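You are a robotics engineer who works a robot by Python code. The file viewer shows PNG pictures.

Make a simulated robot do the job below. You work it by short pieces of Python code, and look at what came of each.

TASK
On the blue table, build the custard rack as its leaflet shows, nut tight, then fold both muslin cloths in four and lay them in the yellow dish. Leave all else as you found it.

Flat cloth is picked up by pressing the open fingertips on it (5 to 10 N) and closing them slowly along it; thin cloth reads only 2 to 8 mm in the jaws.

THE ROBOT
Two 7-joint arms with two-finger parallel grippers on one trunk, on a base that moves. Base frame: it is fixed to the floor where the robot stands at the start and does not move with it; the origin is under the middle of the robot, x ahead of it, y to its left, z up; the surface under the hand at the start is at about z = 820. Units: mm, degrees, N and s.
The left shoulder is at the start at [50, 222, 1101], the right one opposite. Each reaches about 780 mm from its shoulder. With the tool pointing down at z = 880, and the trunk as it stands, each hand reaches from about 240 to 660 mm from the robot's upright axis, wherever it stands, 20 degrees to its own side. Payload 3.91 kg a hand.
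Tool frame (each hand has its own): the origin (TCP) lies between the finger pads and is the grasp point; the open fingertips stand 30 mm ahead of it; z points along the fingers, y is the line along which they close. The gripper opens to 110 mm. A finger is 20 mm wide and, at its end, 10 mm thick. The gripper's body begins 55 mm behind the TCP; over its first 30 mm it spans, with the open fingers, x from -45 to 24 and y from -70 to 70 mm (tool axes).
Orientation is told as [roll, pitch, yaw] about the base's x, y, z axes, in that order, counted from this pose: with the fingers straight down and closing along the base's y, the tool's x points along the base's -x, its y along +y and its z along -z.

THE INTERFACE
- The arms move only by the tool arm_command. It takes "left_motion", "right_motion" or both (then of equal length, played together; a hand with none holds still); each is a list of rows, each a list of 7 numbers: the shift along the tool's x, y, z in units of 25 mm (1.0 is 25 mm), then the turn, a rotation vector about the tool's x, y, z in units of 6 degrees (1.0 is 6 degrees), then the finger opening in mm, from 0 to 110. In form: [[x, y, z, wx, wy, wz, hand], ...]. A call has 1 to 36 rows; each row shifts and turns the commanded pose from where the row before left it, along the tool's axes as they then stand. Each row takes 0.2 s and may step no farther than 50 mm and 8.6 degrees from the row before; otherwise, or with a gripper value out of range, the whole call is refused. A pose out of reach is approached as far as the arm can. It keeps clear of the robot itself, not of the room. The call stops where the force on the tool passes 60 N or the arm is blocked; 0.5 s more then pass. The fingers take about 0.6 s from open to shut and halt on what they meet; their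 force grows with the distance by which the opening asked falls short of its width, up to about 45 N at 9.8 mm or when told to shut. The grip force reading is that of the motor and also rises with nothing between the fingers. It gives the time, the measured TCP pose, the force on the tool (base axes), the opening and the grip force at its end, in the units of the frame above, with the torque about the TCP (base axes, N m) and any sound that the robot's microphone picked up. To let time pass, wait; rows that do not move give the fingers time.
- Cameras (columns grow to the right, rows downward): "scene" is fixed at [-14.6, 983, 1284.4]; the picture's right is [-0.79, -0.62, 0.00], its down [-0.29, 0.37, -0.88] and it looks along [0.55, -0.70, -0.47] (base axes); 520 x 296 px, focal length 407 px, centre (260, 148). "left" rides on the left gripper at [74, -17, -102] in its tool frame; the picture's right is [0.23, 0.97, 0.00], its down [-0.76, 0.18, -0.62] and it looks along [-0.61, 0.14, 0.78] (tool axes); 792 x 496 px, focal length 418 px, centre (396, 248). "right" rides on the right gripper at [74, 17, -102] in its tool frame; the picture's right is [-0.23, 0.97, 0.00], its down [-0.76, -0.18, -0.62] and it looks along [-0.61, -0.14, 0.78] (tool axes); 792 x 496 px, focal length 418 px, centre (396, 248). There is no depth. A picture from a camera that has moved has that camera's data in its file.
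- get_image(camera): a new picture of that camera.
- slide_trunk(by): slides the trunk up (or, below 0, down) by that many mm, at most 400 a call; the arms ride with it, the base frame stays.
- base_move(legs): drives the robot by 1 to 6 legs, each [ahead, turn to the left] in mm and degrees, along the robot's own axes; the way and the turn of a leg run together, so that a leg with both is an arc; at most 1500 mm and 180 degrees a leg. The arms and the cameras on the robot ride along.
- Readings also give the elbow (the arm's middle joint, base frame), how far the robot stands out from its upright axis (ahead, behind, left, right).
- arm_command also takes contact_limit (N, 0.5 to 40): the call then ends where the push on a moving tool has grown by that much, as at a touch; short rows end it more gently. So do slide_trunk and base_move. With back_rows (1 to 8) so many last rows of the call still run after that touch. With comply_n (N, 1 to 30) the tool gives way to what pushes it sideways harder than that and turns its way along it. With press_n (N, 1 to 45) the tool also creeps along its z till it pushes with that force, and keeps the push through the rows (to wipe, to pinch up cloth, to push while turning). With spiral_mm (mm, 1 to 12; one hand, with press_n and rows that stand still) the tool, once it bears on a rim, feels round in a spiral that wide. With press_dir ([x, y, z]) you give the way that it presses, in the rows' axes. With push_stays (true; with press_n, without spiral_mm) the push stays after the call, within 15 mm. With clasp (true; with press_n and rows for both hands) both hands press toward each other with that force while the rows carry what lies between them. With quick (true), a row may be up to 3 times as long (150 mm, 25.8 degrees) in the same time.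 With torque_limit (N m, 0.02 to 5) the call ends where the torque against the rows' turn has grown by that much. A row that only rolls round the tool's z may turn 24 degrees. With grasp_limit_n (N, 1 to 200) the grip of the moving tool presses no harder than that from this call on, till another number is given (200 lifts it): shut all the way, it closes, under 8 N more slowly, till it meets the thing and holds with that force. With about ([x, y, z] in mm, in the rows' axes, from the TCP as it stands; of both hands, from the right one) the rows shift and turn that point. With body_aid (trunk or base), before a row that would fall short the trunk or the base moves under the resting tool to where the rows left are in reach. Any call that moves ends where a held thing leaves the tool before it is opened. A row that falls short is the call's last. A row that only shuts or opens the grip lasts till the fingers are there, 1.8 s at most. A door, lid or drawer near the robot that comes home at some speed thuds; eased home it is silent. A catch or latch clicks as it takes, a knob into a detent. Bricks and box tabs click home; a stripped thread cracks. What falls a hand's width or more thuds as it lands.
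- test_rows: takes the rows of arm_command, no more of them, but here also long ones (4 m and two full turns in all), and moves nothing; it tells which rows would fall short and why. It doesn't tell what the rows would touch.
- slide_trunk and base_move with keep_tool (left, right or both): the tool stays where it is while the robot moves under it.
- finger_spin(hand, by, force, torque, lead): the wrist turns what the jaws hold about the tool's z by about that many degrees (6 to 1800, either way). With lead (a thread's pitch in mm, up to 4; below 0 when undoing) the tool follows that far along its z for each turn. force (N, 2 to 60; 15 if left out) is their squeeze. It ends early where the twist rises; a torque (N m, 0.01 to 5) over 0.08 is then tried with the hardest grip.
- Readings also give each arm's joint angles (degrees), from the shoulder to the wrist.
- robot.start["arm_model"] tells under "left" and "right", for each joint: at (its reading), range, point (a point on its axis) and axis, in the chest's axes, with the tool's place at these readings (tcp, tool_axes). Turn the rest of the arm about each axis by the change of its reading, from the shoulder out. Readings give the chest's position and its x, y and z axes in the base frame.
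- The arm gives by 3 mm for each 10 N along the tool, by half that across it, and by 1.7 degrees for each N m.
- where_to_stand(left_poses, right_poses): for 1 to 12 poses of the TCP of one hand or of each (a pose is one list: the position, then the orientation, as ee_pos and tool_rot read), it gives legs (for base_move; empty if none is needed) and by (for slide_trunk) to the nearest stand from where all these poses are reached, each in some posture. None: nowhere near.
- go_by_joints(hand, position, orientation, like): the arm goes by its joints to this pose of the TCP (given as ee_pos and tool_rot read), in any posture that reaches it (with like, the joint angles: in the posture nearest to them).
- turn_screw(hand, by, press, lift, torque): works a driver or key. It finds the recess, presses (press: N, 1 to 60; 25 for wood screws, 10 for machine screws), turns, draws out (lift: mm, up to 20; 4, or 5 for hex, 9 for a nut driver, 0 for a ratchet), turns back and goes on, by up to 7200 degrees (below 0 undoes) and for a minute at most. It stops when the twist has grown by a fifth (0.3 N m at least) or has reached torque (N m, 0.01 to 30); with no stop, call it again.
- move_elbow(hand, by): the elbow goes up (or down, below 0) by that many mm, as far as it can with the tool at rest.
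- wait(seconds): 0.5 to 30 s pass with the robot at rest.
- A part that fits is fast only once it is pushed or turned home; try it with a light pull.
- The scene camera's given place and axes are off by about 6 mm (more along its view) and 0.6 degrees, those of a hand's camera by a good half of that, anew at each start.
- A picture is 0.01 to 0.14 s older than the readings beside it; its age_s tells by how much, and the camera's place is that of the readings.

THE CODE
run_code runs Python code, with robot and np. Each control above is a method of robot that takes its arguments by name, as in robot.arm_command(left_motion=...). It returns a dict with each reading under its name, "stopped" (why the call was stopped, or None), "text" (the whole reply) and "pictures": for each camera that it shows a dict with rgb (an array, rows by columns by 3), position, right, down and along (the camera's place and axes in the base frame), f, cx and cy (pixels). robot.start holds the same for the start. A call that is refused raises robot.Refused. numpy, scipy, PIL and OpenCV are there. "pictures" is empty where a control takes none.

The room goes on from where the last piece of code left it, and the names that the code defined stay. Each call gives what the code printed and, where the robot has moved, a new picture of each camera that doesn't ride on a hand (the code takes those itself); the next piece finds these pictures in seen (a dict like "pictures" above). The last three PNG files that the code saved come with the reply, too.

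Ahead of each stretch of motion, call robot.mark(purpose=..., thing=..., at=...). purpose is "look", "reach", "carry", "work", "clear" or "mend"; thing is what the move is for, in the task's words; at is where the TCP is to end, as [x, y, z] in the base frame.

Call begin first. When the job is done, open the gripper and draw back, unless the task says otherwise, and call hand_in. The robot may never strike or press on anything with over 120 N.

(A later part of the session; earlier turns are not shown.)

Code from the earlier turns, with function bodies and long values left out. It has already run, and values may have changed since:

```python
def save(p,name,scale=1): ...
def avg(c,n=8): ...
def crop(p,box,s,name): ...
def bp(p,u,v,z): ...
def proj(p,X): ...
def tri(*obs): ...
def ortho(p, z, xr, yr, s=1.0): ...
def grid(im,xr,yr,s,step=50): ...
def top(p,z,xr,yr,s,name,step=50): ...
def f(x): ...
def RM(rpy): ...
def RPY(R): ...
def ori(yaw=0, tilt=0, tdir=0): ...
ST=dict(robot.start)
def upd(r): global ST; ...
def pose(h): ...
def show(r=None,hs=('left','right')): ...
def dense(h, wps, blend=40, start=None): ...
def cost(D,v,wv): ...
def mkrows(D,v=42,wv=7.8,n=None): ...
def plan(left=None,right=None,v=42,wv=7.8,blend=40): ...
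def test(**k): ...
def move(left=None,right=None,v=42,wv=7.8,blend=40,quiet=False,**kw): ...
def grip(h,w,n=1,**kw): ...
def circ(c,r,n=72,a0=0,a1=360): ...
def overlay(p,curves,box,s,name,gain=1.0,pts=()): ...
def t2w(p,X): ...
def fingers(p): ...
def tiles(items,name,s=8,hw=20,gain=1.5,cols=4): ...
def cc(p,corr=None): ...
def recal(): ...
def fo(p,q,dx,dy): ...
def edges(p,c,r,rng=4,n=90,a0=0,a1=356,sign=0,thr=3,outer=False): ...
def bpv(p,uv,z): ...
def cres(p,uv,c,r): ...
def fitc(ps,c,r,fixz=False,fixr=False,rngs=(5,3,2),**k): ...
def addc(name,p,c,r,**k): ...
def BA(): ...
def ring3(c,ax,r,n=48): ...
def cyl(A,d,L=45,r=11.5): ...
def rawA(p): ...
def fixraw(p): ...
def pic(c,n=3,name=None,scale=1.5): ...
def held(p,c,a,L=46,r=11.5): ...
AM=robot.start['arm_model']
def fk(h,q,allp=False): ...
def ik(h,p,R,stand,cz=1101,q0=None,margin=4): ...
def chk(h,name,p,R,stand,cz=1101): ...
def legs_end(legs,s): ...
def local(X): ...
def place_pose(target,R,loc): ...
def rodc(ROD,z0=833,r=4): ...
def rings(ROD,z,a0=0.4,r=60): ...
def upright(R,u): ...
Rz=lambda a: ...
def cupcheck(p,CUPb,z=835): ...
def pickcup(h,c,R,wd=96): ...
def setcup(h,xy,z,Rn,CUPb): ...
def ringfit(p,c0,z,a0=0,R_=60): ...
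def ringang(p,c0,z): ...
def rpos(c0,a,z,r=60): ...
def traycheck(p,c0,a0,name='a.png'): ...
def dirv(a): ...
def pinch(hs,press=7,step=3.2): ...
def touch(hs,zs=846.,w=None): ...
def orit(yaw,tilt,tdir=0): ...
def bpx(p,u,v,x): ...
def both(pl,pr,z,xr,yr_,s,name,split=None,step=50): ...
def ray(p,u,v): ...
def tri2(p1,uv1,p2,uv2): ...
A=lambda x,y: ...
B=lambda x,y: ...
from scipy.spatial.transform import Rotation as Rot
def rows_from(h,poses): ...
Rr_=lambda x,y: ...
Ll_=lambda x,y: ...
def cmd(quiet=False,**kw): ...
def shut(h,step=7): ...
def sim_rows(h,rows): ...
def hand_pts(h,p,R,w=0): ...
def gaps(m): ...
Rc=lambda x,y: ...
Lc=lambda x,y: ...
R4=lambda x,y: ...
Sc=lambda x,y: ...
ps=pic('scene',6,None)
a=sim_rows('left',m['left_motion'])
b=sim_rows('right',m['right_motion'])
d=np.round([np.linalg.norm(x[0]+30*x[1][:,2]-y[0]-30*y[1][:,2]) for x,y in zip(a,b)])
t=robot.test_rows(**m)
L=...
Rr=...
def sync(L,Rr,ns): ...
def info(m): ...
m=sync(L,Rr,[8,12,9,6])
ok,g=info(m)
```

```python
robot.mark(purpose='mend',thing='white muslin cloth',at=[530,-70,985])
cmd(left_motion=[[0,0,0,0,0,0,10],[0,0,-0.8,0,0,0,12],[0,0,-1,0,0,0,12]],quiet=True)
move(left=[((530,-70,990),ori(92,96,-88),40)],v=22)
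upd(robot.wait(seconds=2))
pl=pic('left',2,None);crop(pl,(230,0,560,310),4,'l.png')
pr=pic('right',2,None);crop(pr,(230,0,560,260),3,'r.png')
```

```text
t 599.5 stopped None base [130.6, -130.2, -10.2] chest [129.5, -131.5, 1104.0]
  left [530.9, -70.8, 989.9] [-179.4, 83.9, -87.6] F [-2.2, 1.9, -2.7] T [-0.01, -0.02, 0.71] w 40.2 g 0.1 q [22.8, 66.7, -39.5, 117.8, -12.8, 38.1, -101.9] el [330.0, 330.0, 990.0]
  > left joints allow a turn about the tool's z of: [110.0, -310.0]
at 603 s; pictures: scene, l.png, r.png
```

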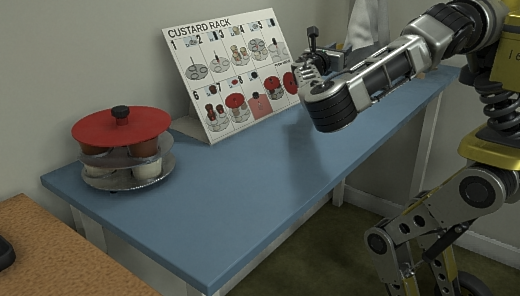

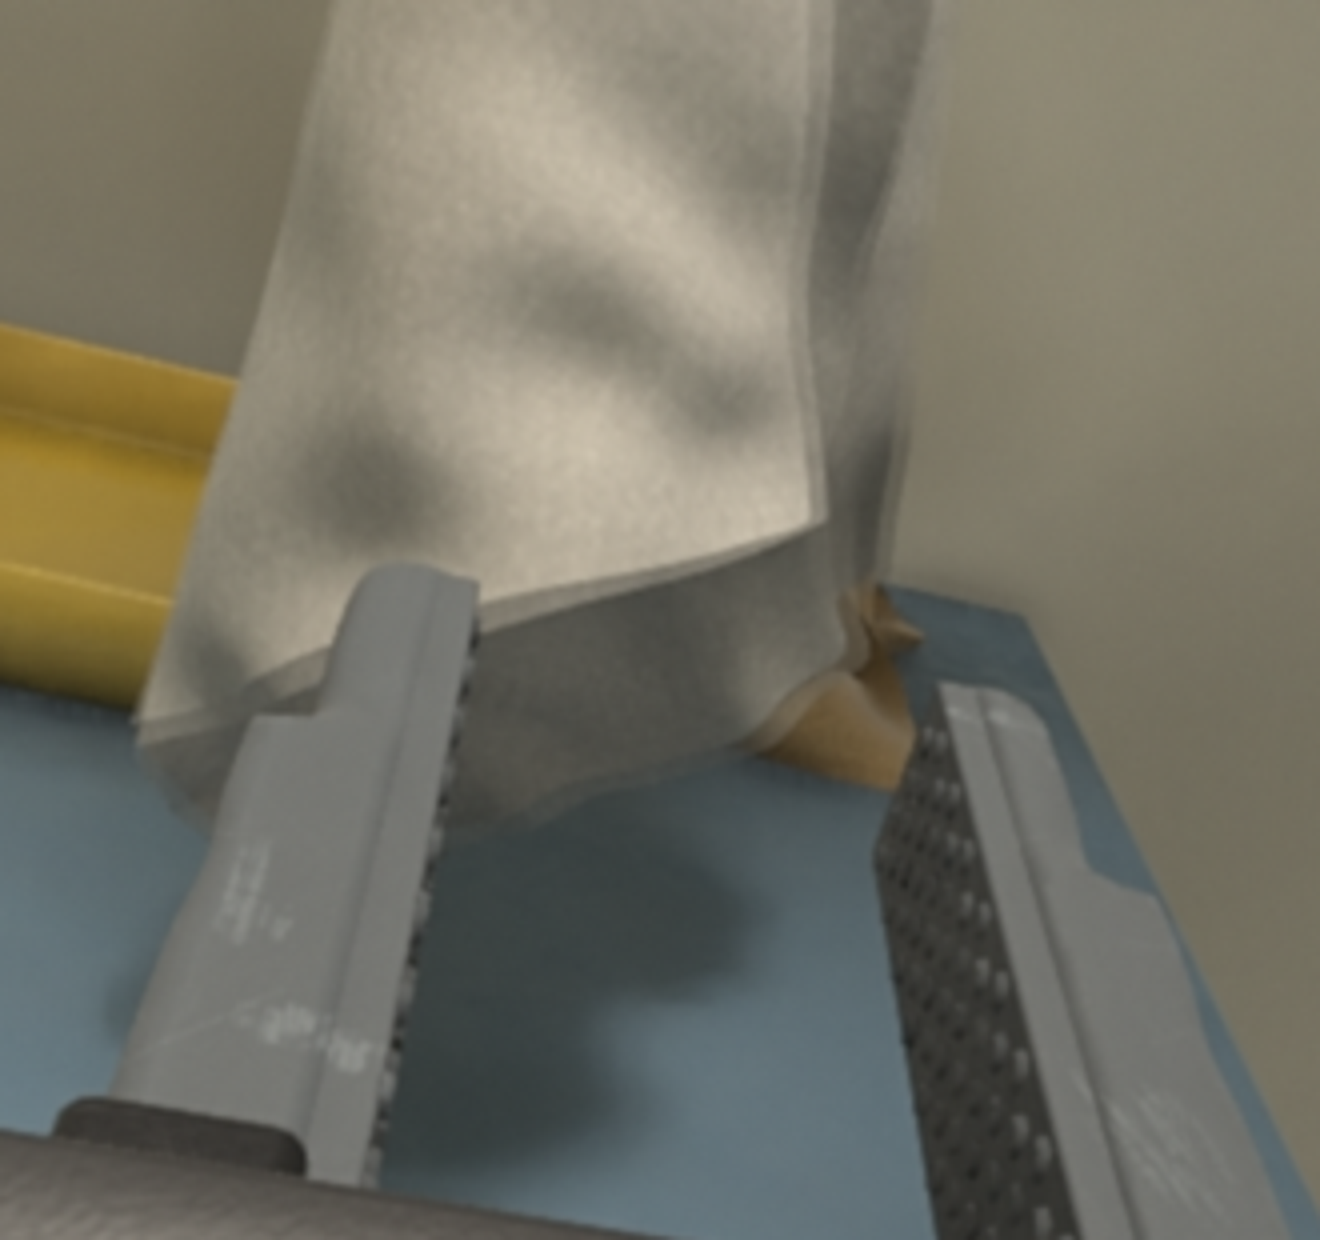

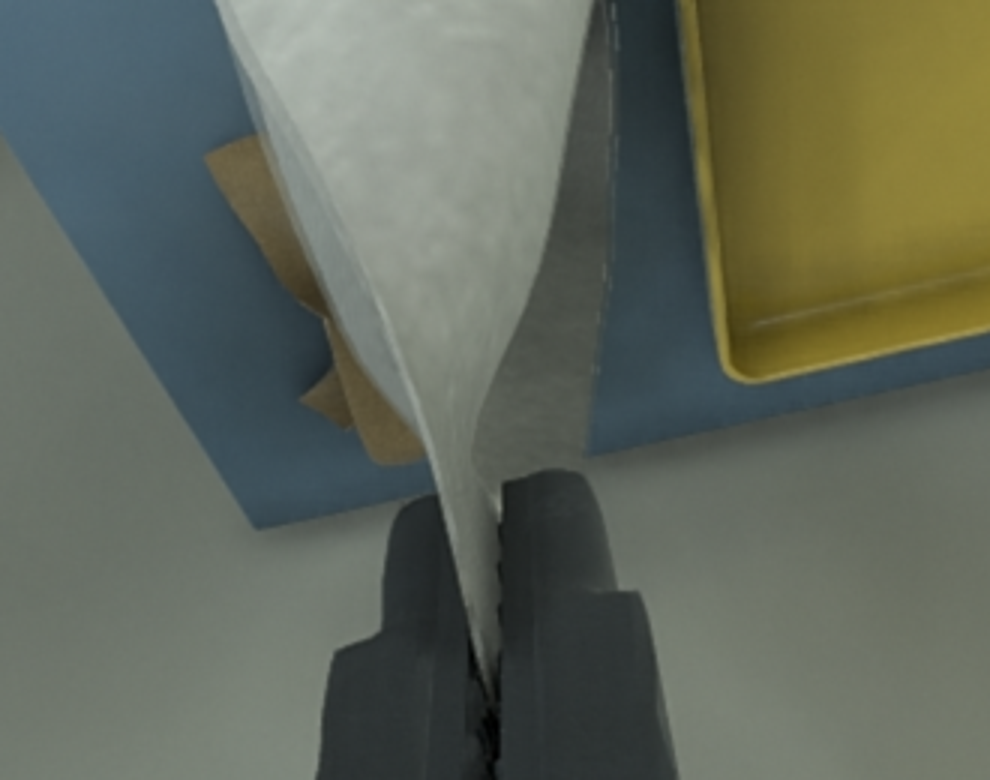

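```python
R4=lambda x,y:(230+x/4,y/4)
o,d=ray(pl,*R4(818,520))
pR,RR=pose('right');tipR=pR+30*RR[:,2]
for y in (-220,-250,-280,-310):
    P=o+d*(y-o[1])/d[1];print(P,np.linalg.norm(P-tipR))
Rr=[((505,-275,1245),ori(-175,14,185),0)]
t=test(right=Rr,v=20,wv=5);print(t['text'][-250:])
robot.mark(purpose='mend',thing='white muslin cloth',at=[505,-275,1245])
if 'every row' in t['text']:
    move(right=Rr,v=20,wv=5)
    upd(robot.wait(seconds=2))
    pl=pic('left',2,None);crop(pl,(230,0,560,310),4,'l.png')
    pr=pic('right',2,None);crop(pr,(230,0,560,260),3,'r.png')
```

```text
[ 507.3 -220.   981.5] 255.06930105092192
[ 502.8 -250.   973.3] 255.15737624915783
[ 498.3 -280.   965.1] 259.0867085273147
[ 493.8 -310.   956.9] 266.6875624810729
19 rows: every row is in reach
every row is in reach
t 609.2 stopped None base [130.6, -130.2, -10.2] chest [129.5, -131.6, 1104.0]
  right [505.6, -275.4, 1245.4] [0.3, -13.9, -174.8] F [-1.1, 1.4, -1.2] T [-0.28, -0.09, 0.16] w 1.9 g 45.3 q [151.5, 0.8, -137.9, 57.3, -15.0, 113.8, 20.2] el [293.0, -378.0, 1359.0]
  > right joints allow a turn about the tool's z of: [150.0, -190.0]
at 612 s; pictures: scene, l.png, r.png
```

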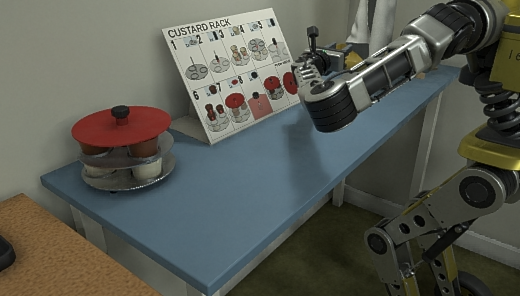

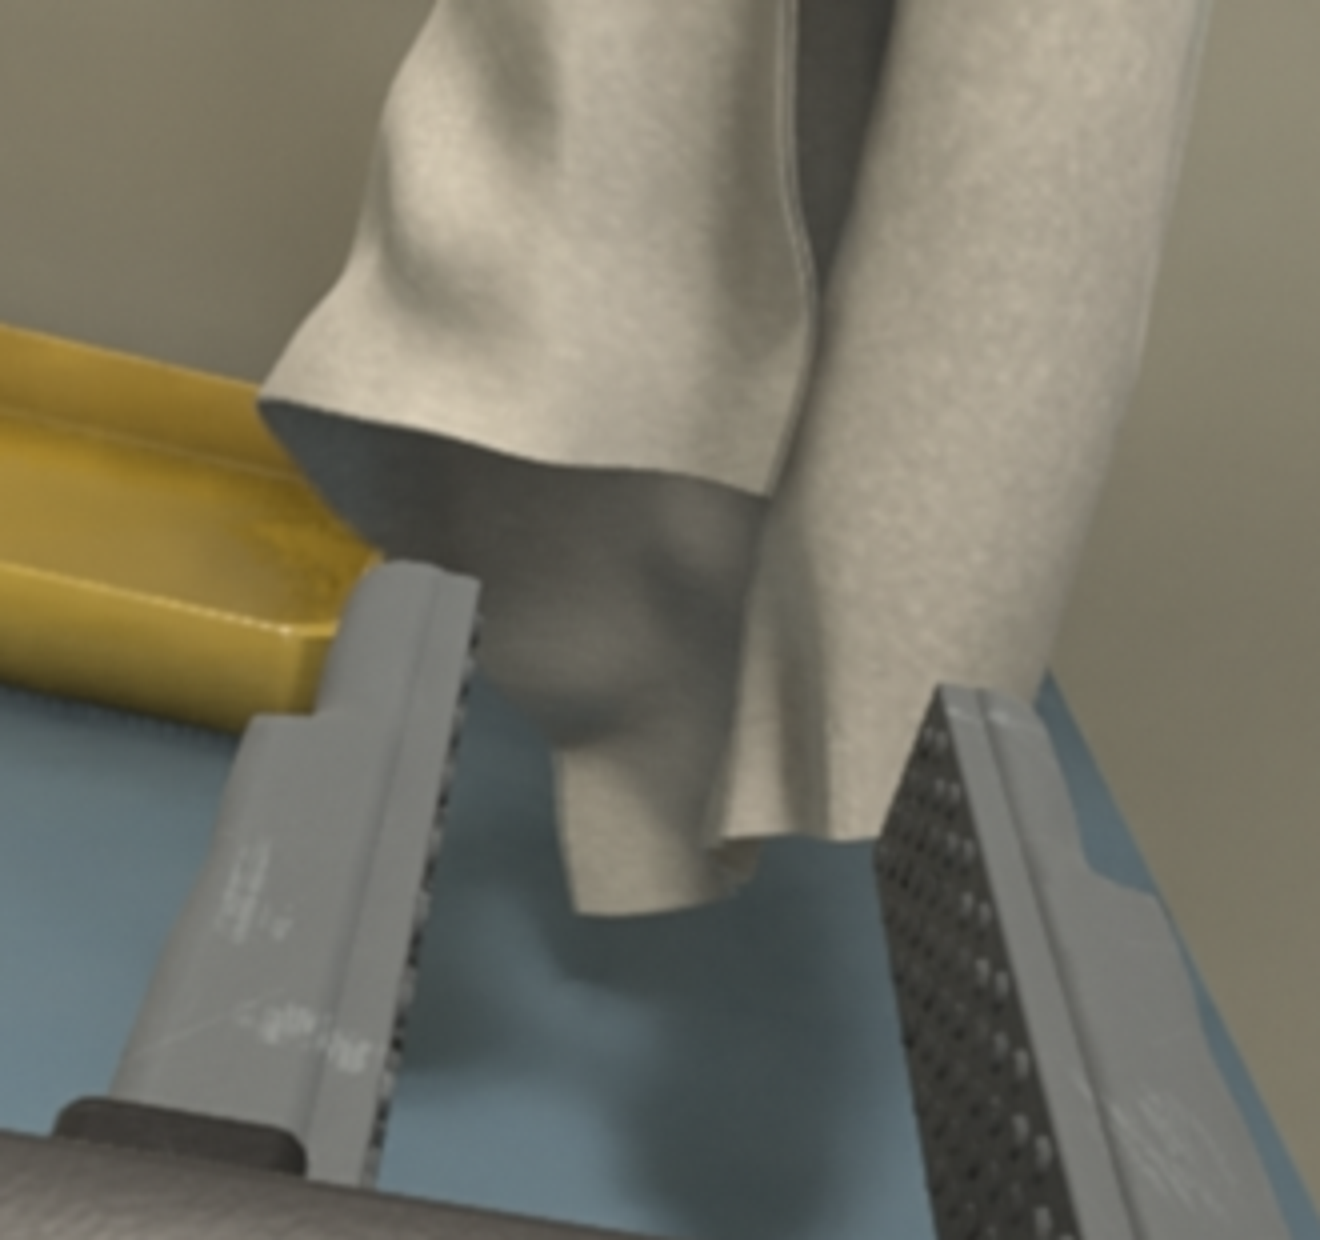

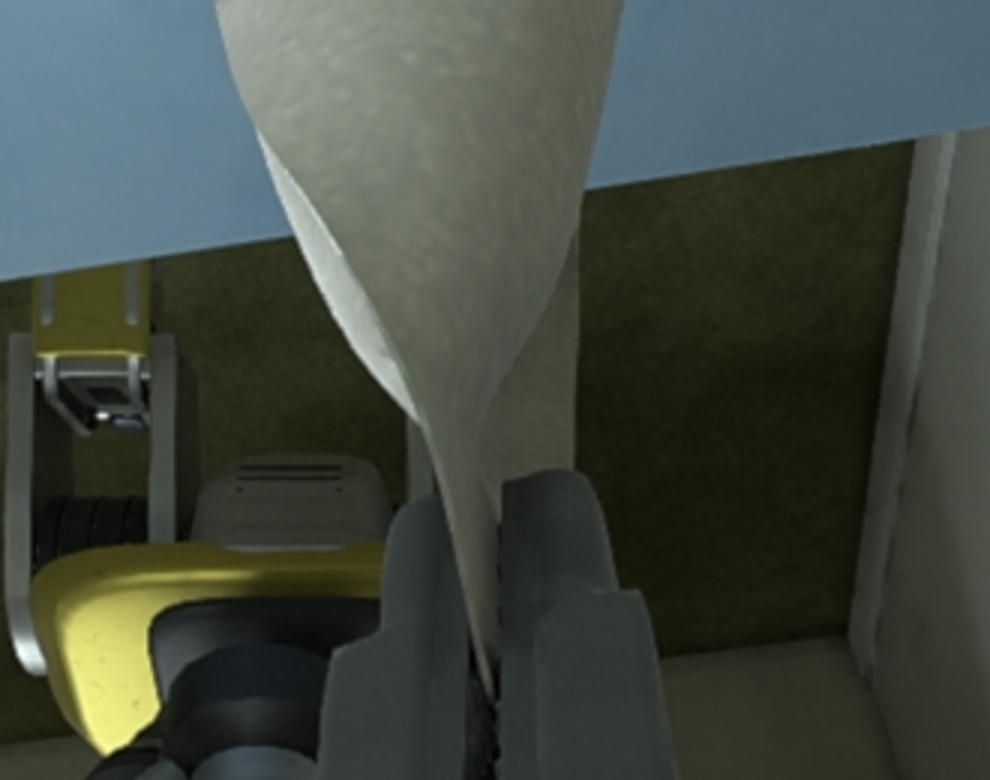

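```python
pR,RR=pose('right');tip2=pR+30*RR[:,2]
Q=Rot.from_euler('z',-84,degrees=True).as_matrix()
def two(uv1,uv2):
    o1,d1=ray(pl,*R4(*uv1));o1=tip2+Q@(o1-tipR);d1=Q@d1
    o2,d2=ray(pl,*R4(*uv2))
    s=np.linalg.lstsq(np.c_[d1,-d2],o2-o1,rcond=None)[0]
    return o2+s[1]*d2,np.linalg.norm(o1+s[0]*d1-o2-s[1]*d2)
print(tip2,two((818,520),(768,495)),two((135,730),(260,402)),two((800,300),(800,230)),two((840,660),(712,848)))
ps=pic('scene',6,None);crop(ps,(325,0,410,70),12,'s.png')
o,d=ray(pl,*R4(768,495))
for y in (-200,-225,-250,-275):
    P=o+d*(y-o[1])/d[1];print(P,(proj(ps,P)[0]-[325,0])*12)
```

```text
[ 498.2 -276.2 1216.3] (array([ 514.1, -234.8,  979.8]), np.float64(18.675360031942784)) (array([ 614.1, -329.5,  948.6]), np.float64(17.094679145987083)) (array([ 518.7, -246.7, 1017.9]), np.float64(18.391487444922838)) (array([ 510.1, -214.4,  924.9]), np.float64(8.589723677382377))
[ 518.2 -200.   989. ] [444.2 498.8]
[ 515.3 -225.   982.4] [494.3 508.1]
[ 512.3 -250.   975.7] [543.  517.2]
[ 509.4 -275.   969.1] [590.2 526. ]
at 612 s; pictures: s.png
```

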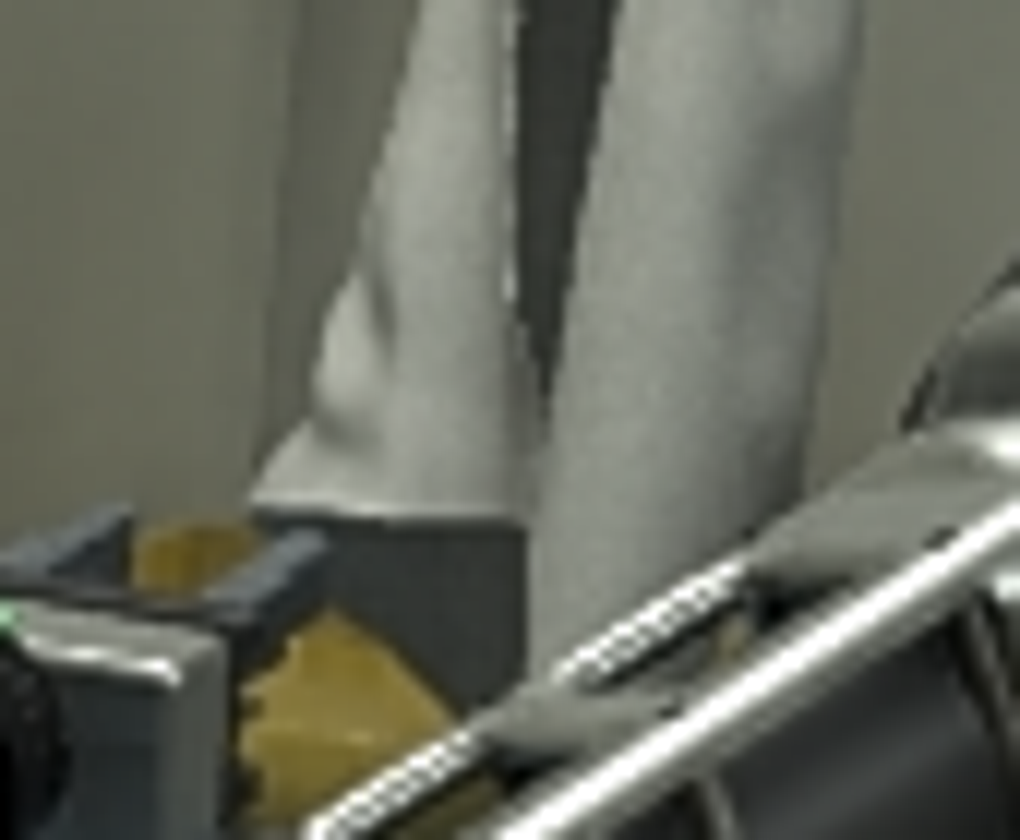

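```python
Rr=[((505,-265,1240),ori(-222,10,140),0)]
L=[((520,-120,1030),ori(95,94,-85),34)]
t=test(left=L,right=Rr,v=20,wv=4);print(t['text'][-250:])
robot.mark(purpose='reach',thing='white muslin cloth',at=[530,-245,995])
if 'every row' in t['text']:
    move(left=L,right=Rr,v=20,wv=4)
    upd(robot.wait(seconds=2))
    pl=pic('left',2,None);crop(pl,(230,0,560,310),4,'l.png')
    ps=pic('scene',4,None);crop(ps,(325,0,410,70),12,'s.png')
```

```text
14 rows: every row is in reach
every row is in reach
t 615.2 stopped None base [130.6, -130.2, -10.2] chest [129.5, -131.5, 1103.9]
  left [519.8, -120.2, 1029.6] [179.5, 85.9, -85.7] F [-0.8, 3.6, -4.0] T [-0.12, 0.01, 0.37] w 34.0 g 0.1 q [37.4, 64.6, -49.5, 126.7, -22.2, 21.2, -87.5] el [361.0, 319.0, 1000.0]
  right [504.9, -264.8, 1239.8] [0.3, -9.9, 137.8] F [-0.3, 0.3, 0.0] T [0.15, -0.04, 0.15] w 1.9 g 44.7 q [150.5, 10.0, -126.7, 66.1, -19.9, 103.8, 75.5] el [286.0, -422.0, 1356.0]
  > left joints allow a turn about the tool's z of: [120.0, -330.0]
  > right joints allow a turn about the tool's z of: [110.0, -260.0]
at 617 s; pictures: scene, l.png, s.png
```

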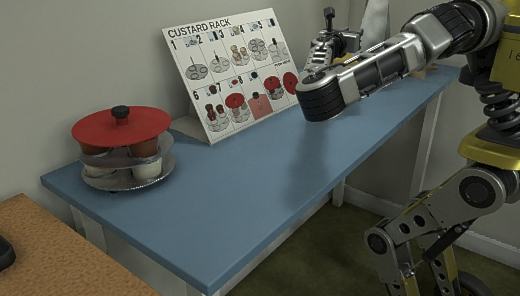

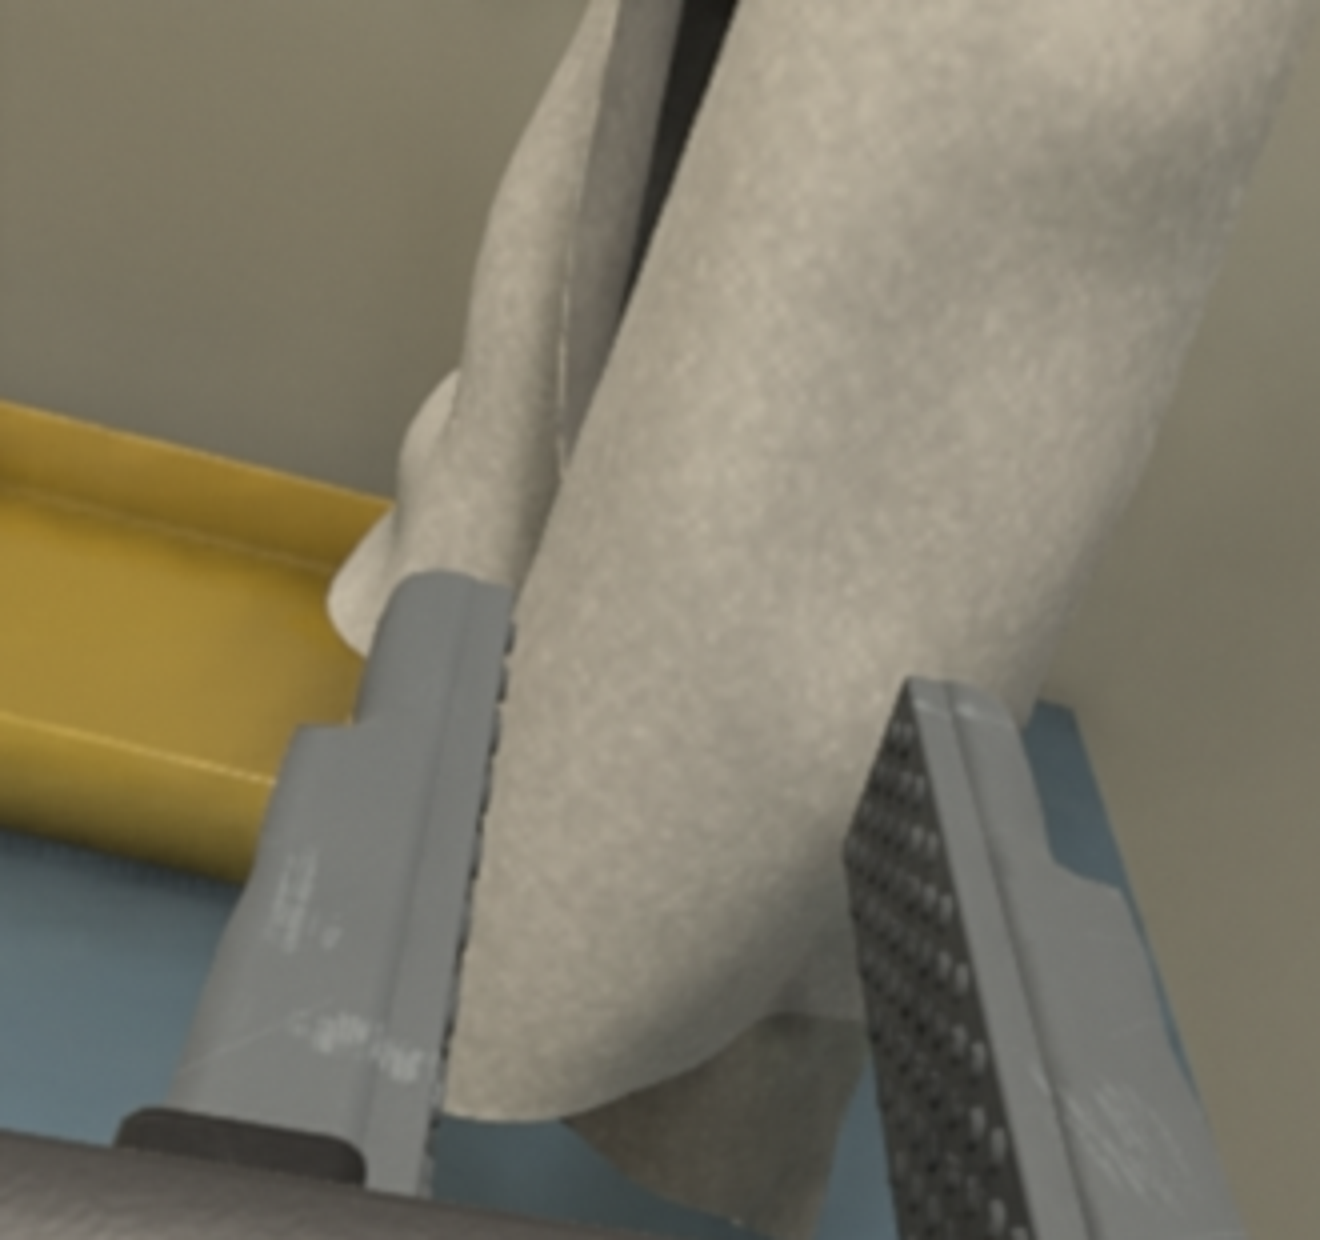

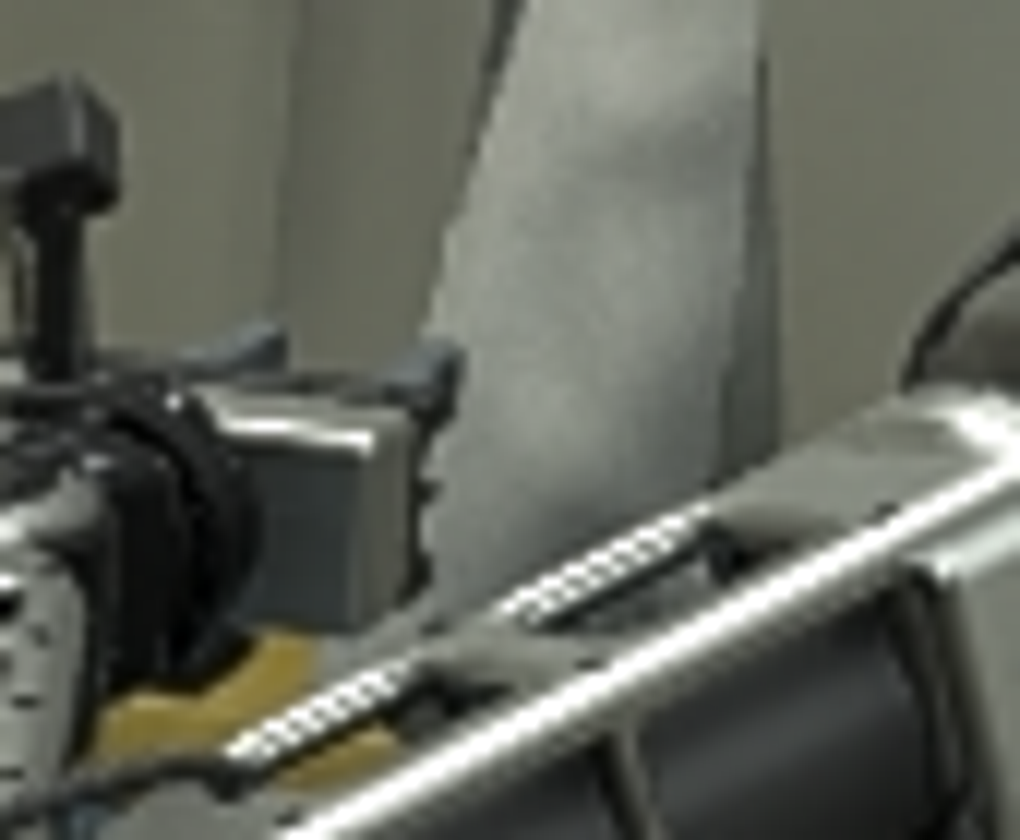

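```python
for uv in [(615,0),(735,0),(595,110),(695,110),(570,260),(565,460),(480,280)]:
    o,d=ray(pl,*R4(*uv));print(uv,[np.round(o+d*(y-o[1])/d[1],1) for y in (-235,-255)])
pl_a=pl
o,d=ray(pl,*R4(603,60));E=o+d*(-250-o[1])/d[1]
Rg=ori(95,90,-85);zt=Rg[:,2]
tip=E+[9,0,-4]
move(left=[(tip-zt*(30+42),Rg,26)],v=18,wv=4)
pl=pic('left',2,None);crop(pl,(230,0,560,310),4,'l.png')
```

```text
(615, 0) [array([ 547.7, -235. , 1079.4]), array([ 549.2, -255. , 1078. ])]
(735, 0) [array([ 534.1, -235. , 1082.7]), array([ 534.5, -255. , 1081.5])]
(595, 110) [array([ 547.6, -235. , 1067.8]), array([ 549.1, -255. , 1065.3])]
(695, 110) [array([ 535.9, -235. , 1070.6]), array([ 536.4, -255. , 1068.4])]
(570, 260) [array([ 547.1, -235. , 1050.6]), array([ 548.7, -255. , 1046.6])]
(565, 460) [array([ 542.8, -235. , 1026.1]), array([ 544. , -255. , 1019.9])]
(480, 280) [array([ 557.8, -235. , 1045.6]), array([ 560.3, -255. , 1041.1])]
t 619.1 stopped None base [130.6, -130.2, -10.2] chest [129.4, -131.5, 1103.9]
  left [551.7, -178.7, 1067.9] [-5.7, 89.8, 89.6] F [0.3, 3.9, -4.1] T [-0.27, -0.02, 0.17] w 25.1 g 0.1 q [69.5, 56.1, -73.3, 120.7, -34.6, 12.9, -64.9] el [431.0, 279.0, 1046.0]
  > left joints allow a turn about the tool's z of: [140.0, -330.0]
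at 619 s; pictures: scene, l.png
```

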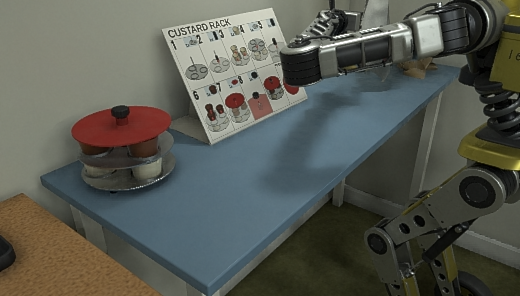

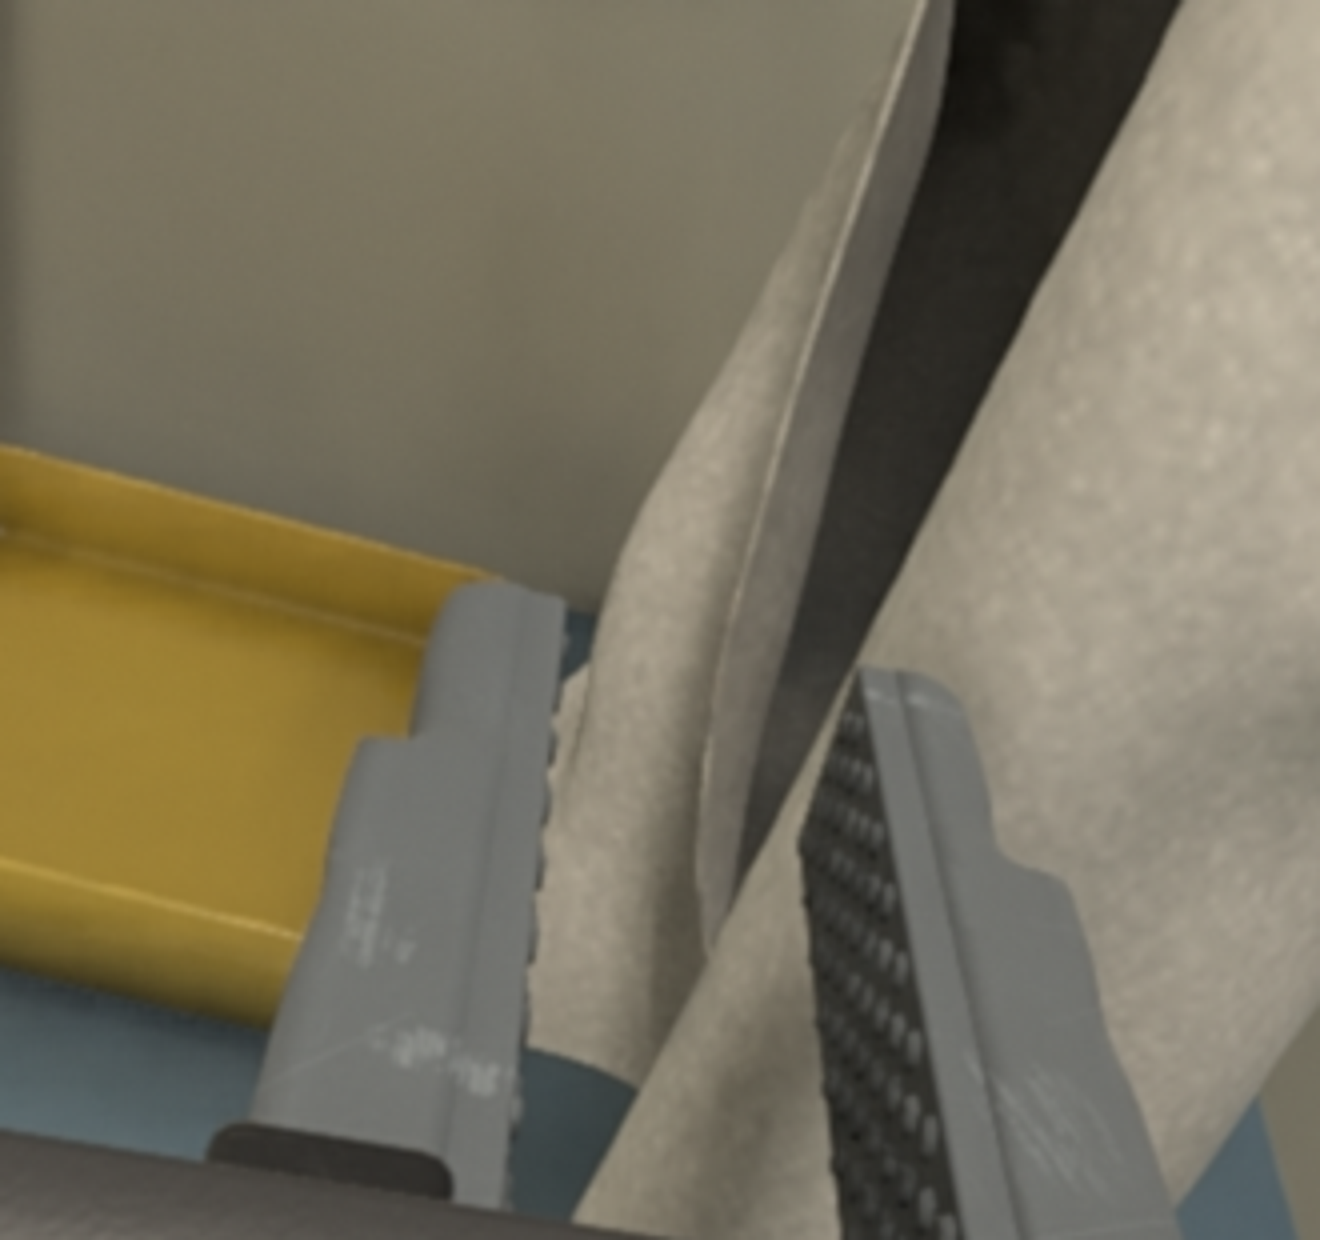

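```python
def match(p1,uv1,p2,curve):
    C=np.array(curve,float);t=np.linspace(0,len(C)-1,200)
    pts=np.stack([np.interp(t,np.arange(len(C)),C[:,i]) for i in range(2)],1)
    res=[tri((p1,*uv1),(p2,*q)) for q in pts];k=int(np.argmin([r[1][0] for r in res]));return np.round(res[k][0],1),round(res[k][1][0],2)
cur=[R4(*q) for q in [(922,0),(850,210),(800,370),(765,490),(735,600),(705,760),(698,870),(710,950)]]
for uv in [(615,0),(595,110),(570,260),(562,380),(565,460)]: print(uv,match(pl_a,R4(*uv),pl,cur))
cur=[R4(*q) for q in [(1180,0),(1040,280),(930,510),(860,650),(710,960),(575,1220)]]
for uv in [(735,0),(695,110),(620,320),(520,590)]: print('lobe',uv,match(pl_a,R4(*uv),pl,cur))
```

```text
(615, 0) (array([ 550.2, -267.1, 1077.1]), np.float64(0.03))
(595, 110) (array([ 550.1, -267.7, 1063.7]), np.float64(0.01))
(570, 260) (array([ 549.3, -263.9, 1044.8]), np.float64(0.04))
(562, 380) (array([ 547.3, -265.1, 1028.1]), np.float64(0.01))
(565, 460) (array([ 545. , -272.5, 1014.4]), np.float64(0.0))
lobe (735, 0) (array([ 534.2, -244.5, 1082.2]), np.float64(0.08))
lobe (695, 110) (array([ 536.1, -243. , 1069.8]), np.float64(0.06))
lobe (620, 320) (array([ 539.6, -240.3, 1044.1]), np.float64(0.08))
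lobe (520, 590) (array([ 545.3, -235.5, 1006.6]), np.float64(0.1))
at 619 s; pictures: none, as the robot has not moved
```

```python
Rg=ori(93,90,-87);zt=Rg[:,2]
move(left=[((556,-225,1068),Rg,26),((557.5,-264,1066),Rg,26),((555,-267,1035),Rg,26),((549,-268,1000),Rg,26)],v=11,wv=4,blend=10)
upd(robot.wait(seconds=0.5))
pl=pic('left',2,None);crop(pl,(280,40,520,310),4,'l.png')
```

```text
t 622.4 stopped None base [130.6, -130.2, -10.2] chest [129.4, -131.5, 1103.9]
  left [549.1, -268.2, 1000.4] [-128.0, 89.7, -35.1] F [-0.5, 2.4, -2.2] T [0.02, -0.07, 0.4] w 25.1 g 0.0 q [62.0, 37.4, -76.5, 109.3, -42.3, 8.6, -69.8] el [466.0, 201.0, 991.0]
  > left joints allow a turn about the tool's z of: [130.0, -350.0]
at 623 s; pictures: scene, l.png
```

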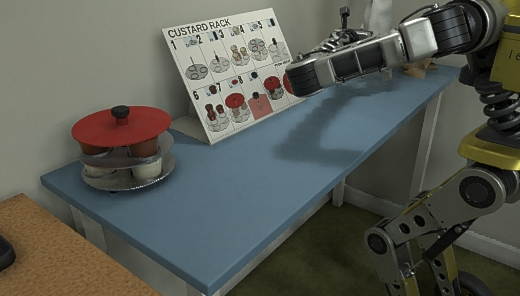

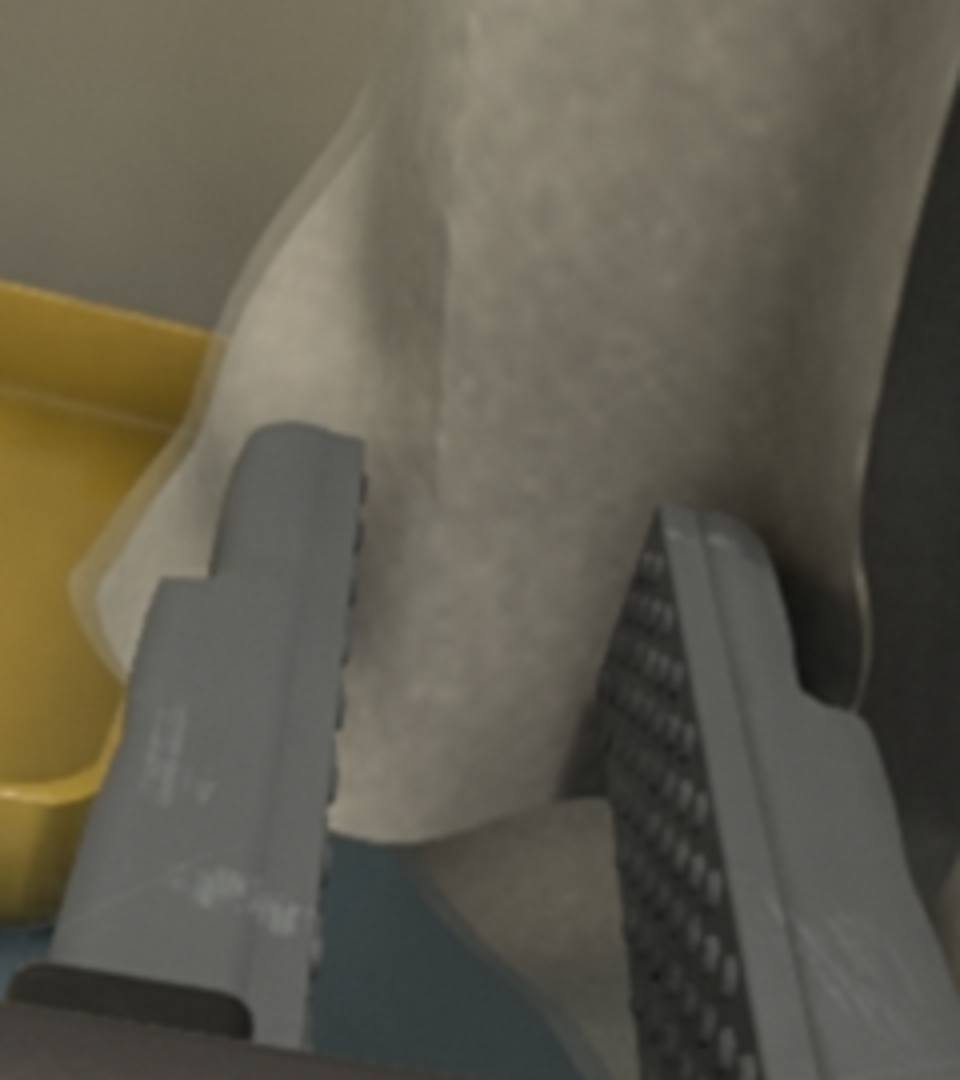

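```python
robot.mark(purpose='mend',thing='white muslin cloth',at=[553,-200,1108])
Rg=ori(88,90,-92);zt=Rg[:,2]
move(left=[((560,-215,1020),ori(90,90,-90),26),((556,-200,1108),Rg,34)],v=18,wv=4,blend=15)
upd(robot.wait(seconds=2.5))
pl=pic('left',2,None);crop(pl,(280,0,560,310),4,'l.png')
```

```text
t 626.2 stopped None base [130.6, -130.2, -10.2] chest [129.4, -131.5, 1103.3]
  left [556.3, -199.7, 1107.1] [49.4, 89.7, 137.6] F [0.3, 2.8, -4.2] T [-0.19, 0.05, 0.17] w 34.0 g 0.0 q [74.8, 49.8, -70.6, 113.6, -34.0, 22.5, -59.9] el [455.0, 253.0, 1055.0]
  > left joints allow a turn about the tool's z of: [140.0, -310.0]
at 629 s; pictures: scene, l.png
```

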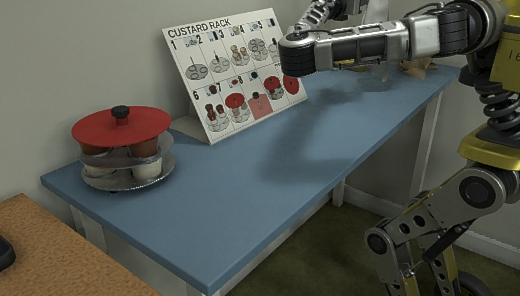

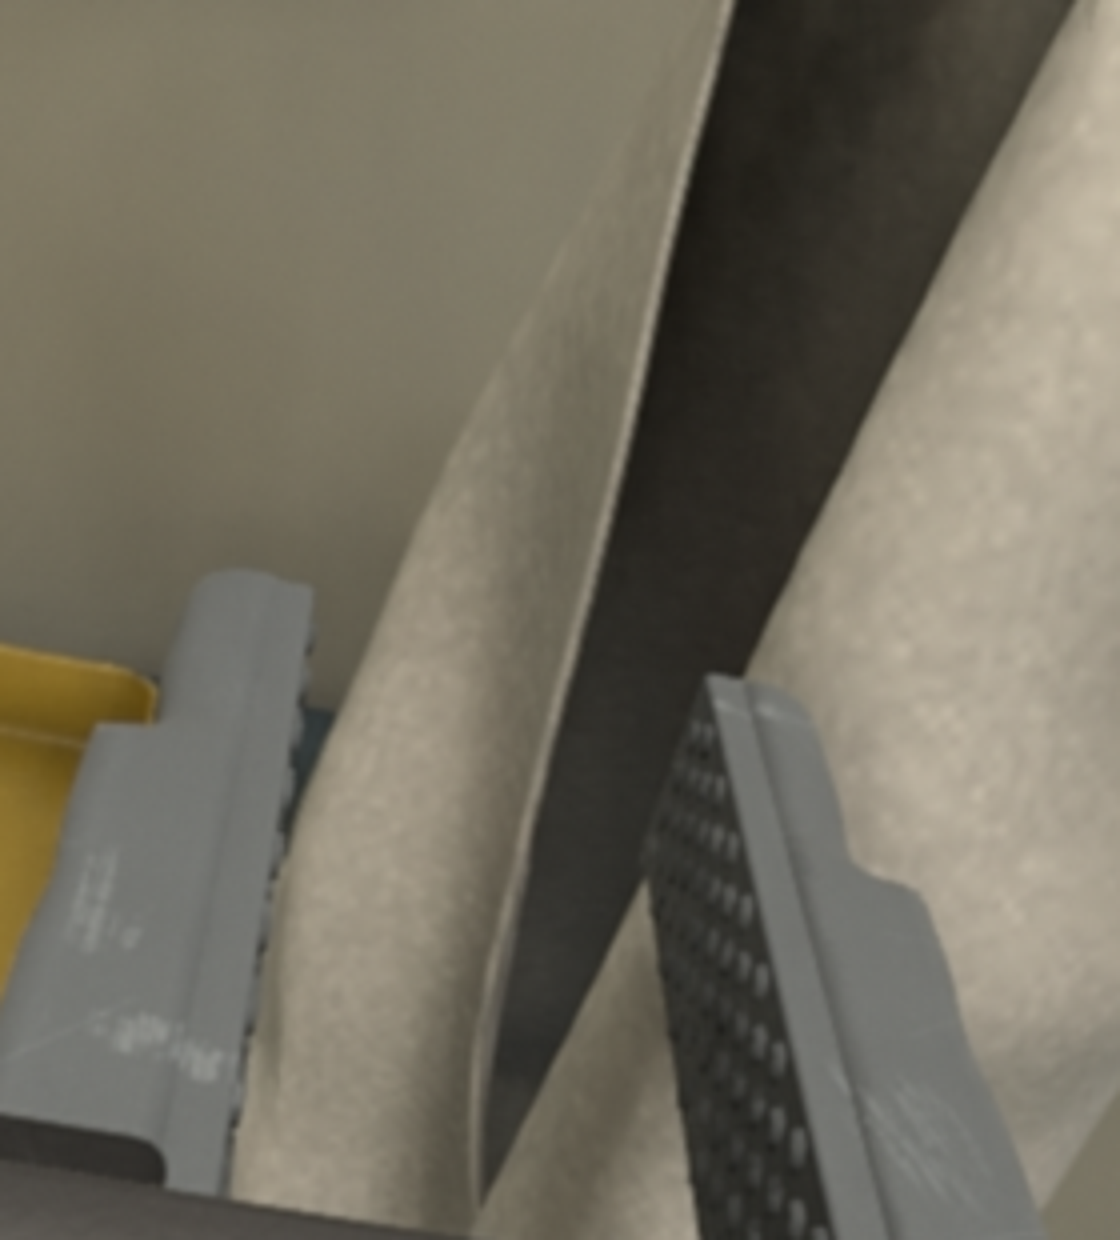

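```python
P4=lambda x,y:(280+x/4,y/4)
for uv in [(720,30),(660,280),(610,520),(560,700),(520,860),(478,1050)]:
    o,d=ray(pl,*P4(*uv));print(uv,np.round(o+d*(-265-o[1])/d[1],1))
for uv in [(1075,0),(920,310),(750,660),(645,880)]:
    o,d=ray(pl,*P4(*uv));print('lobe',uv,np.round(o+d*(-245-o[1])/d[1],1))
```

```text
(720, 30) [ 546.  -265.  1160.1]
(660, 280) [ 544.7 -265.  1138.7]
(610, 520) [ 542.4 -265.  1114.4]
(560, 700) [ 541.8 -265.  1092.5]
(520, 860) [ 540.6 -265.  1070.2]
(478, 1050) [ 538.3 -265.  1039.3]
lobe (1075, 0) [ 523.8 -245.  1170.9]
lobe (920, 310) [ 526.2 -245.  1146.5]
lobe (750, 660) [ 529.1 -245.  1111.5]
lobe (645, 880) [ 531.3 -245.  1083.9]
at 629 s; pictures: none, as the robot has not moved
```

```python
Rg=ori(77,90,-103);zt=Rg[:,2]
c0=np.array([554,-269,1112.])
move(left=[(c0-zt*(30+28),Rg,34),(c0-zt*(30-16),Rg,34)],v=11,wv=4,blend=8)
pl=pic('left',2,None);crop(pl,(280,0,560,310),4,'l.png')
```

```text
t 631.3 stopped None base [130.6, -130.2, -10.2] chest [129.4, -131.6, 1103.3]
  left [557.0, -255.8, 1112.6] [119.3, 89.9, -164.0] F [-0.1, 2.2, -3.8] T [-0.08, 0.14, 0.48] w 34.0 g 0.1 q [74.7, 35.1, -68.0, 99.2, -32.1, 35.3, -64.1] el [490.0, 187.0, 1043.0]
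  > left joints allow a turn about the tool's z of: [130.0, -310.0]
at 632 s; pictures: scene, l.png
```

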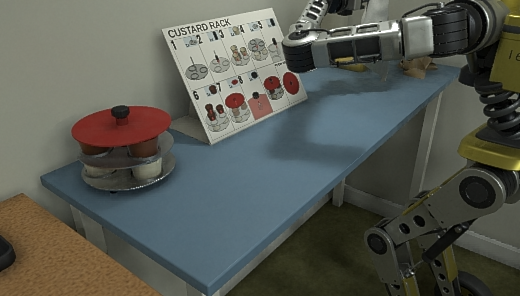

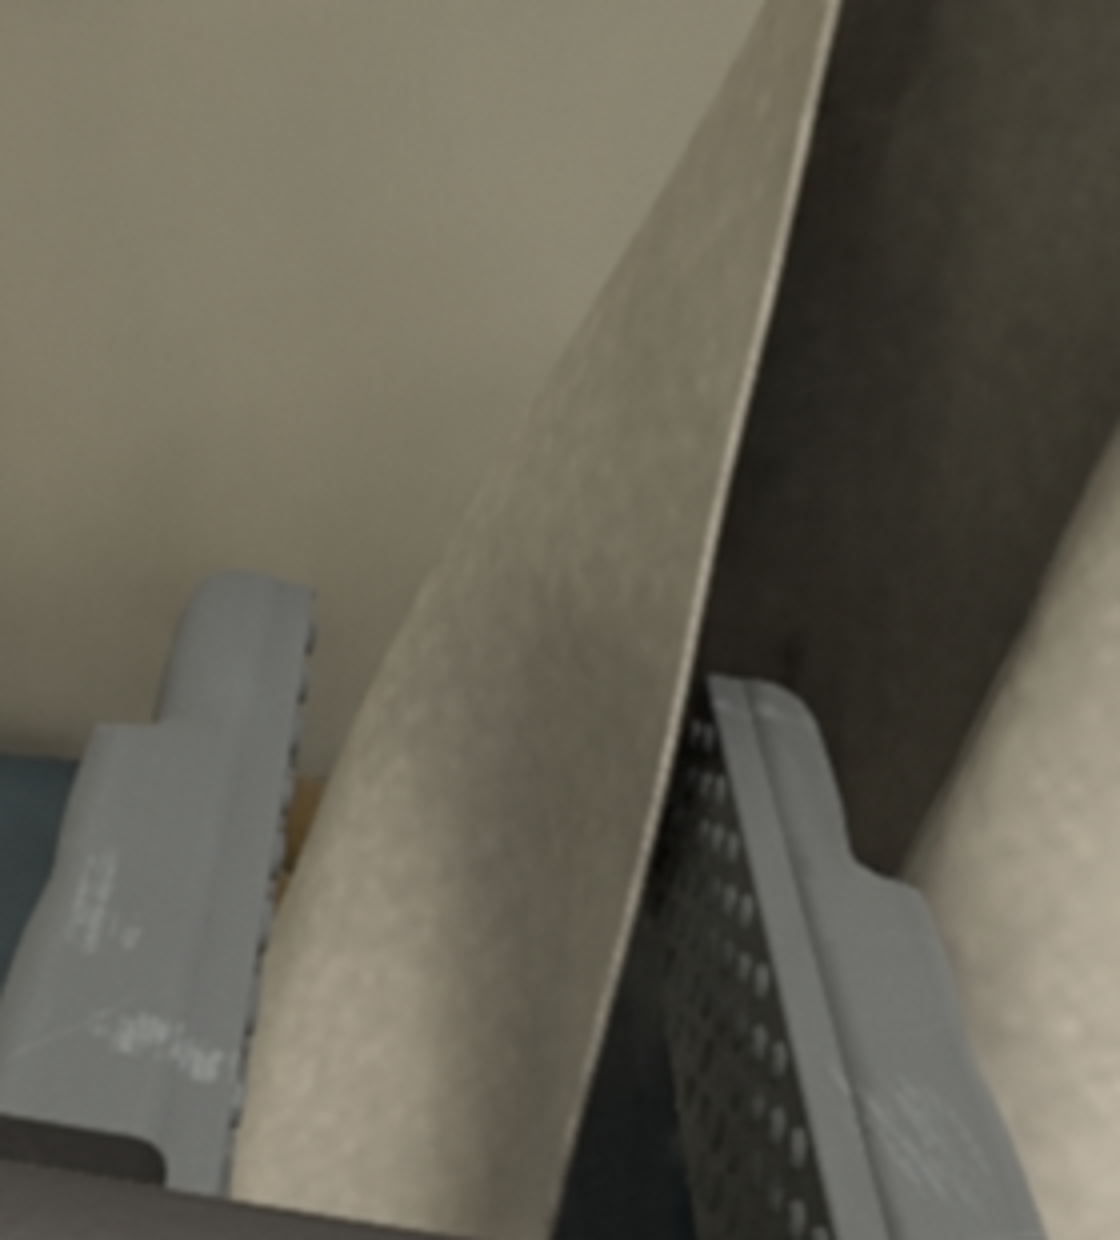

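```python
for uv in [(715,540),(660,800),(600,1050)]:
    o,d=ray(pl,*P4(*uv));print(uv,[np.round(o+d*(y-o[1])/d[1],1) for y in (-265,-275,-285)])
Rg=ori(86,90,-94)
move(left=[((556,-279,1108),ori(80,90,-100),34),((558,-282,1060),Rg,34),((556,-284,1020),Rg,34)],v=11,wv=4,blend=10)
pl=pic('left',2,None);crop(pl,(280,0,560,310),4,'l.png')
```

```text
(715, 540) [array([ 545. , -265. , 1141.6]), array([ 539.8, -275. , 1137.3]), array([ 534.7, -285. , 1133.1])]
(660, 800) [array([ 541.9, -265. , 1119.2]), array([ 536.5, -275. , 1112.8]), array([ 531. , -285. , 1106.4])]
(600, 1050) [array([ 538.9, -265. , 1091.8]), array([ 533.1, -275. , 1082.8]), array([ 527.3, -285. , 1073.8])]
t 635.9 stopped None base [130.6, -130.2, -10.2] chest [129.4, -131.5, 1103.3]
  left [555.8, -283.2, 1019.3] [167.9, 89.8, -106.2] F [1.0, 2.3, -2.0] T [0.03, -0.03, 0.33] w 34.0 g 0.1 q [63.0, 32.7, -71.9, 102.0, -40.3, 20.4, -69.9] el [476.0, 178.0, 991.0]
  > left joints allow a turn about the tool's z of: [120.0, -330.0]
at 636 s; pictures: scene, l.png
```

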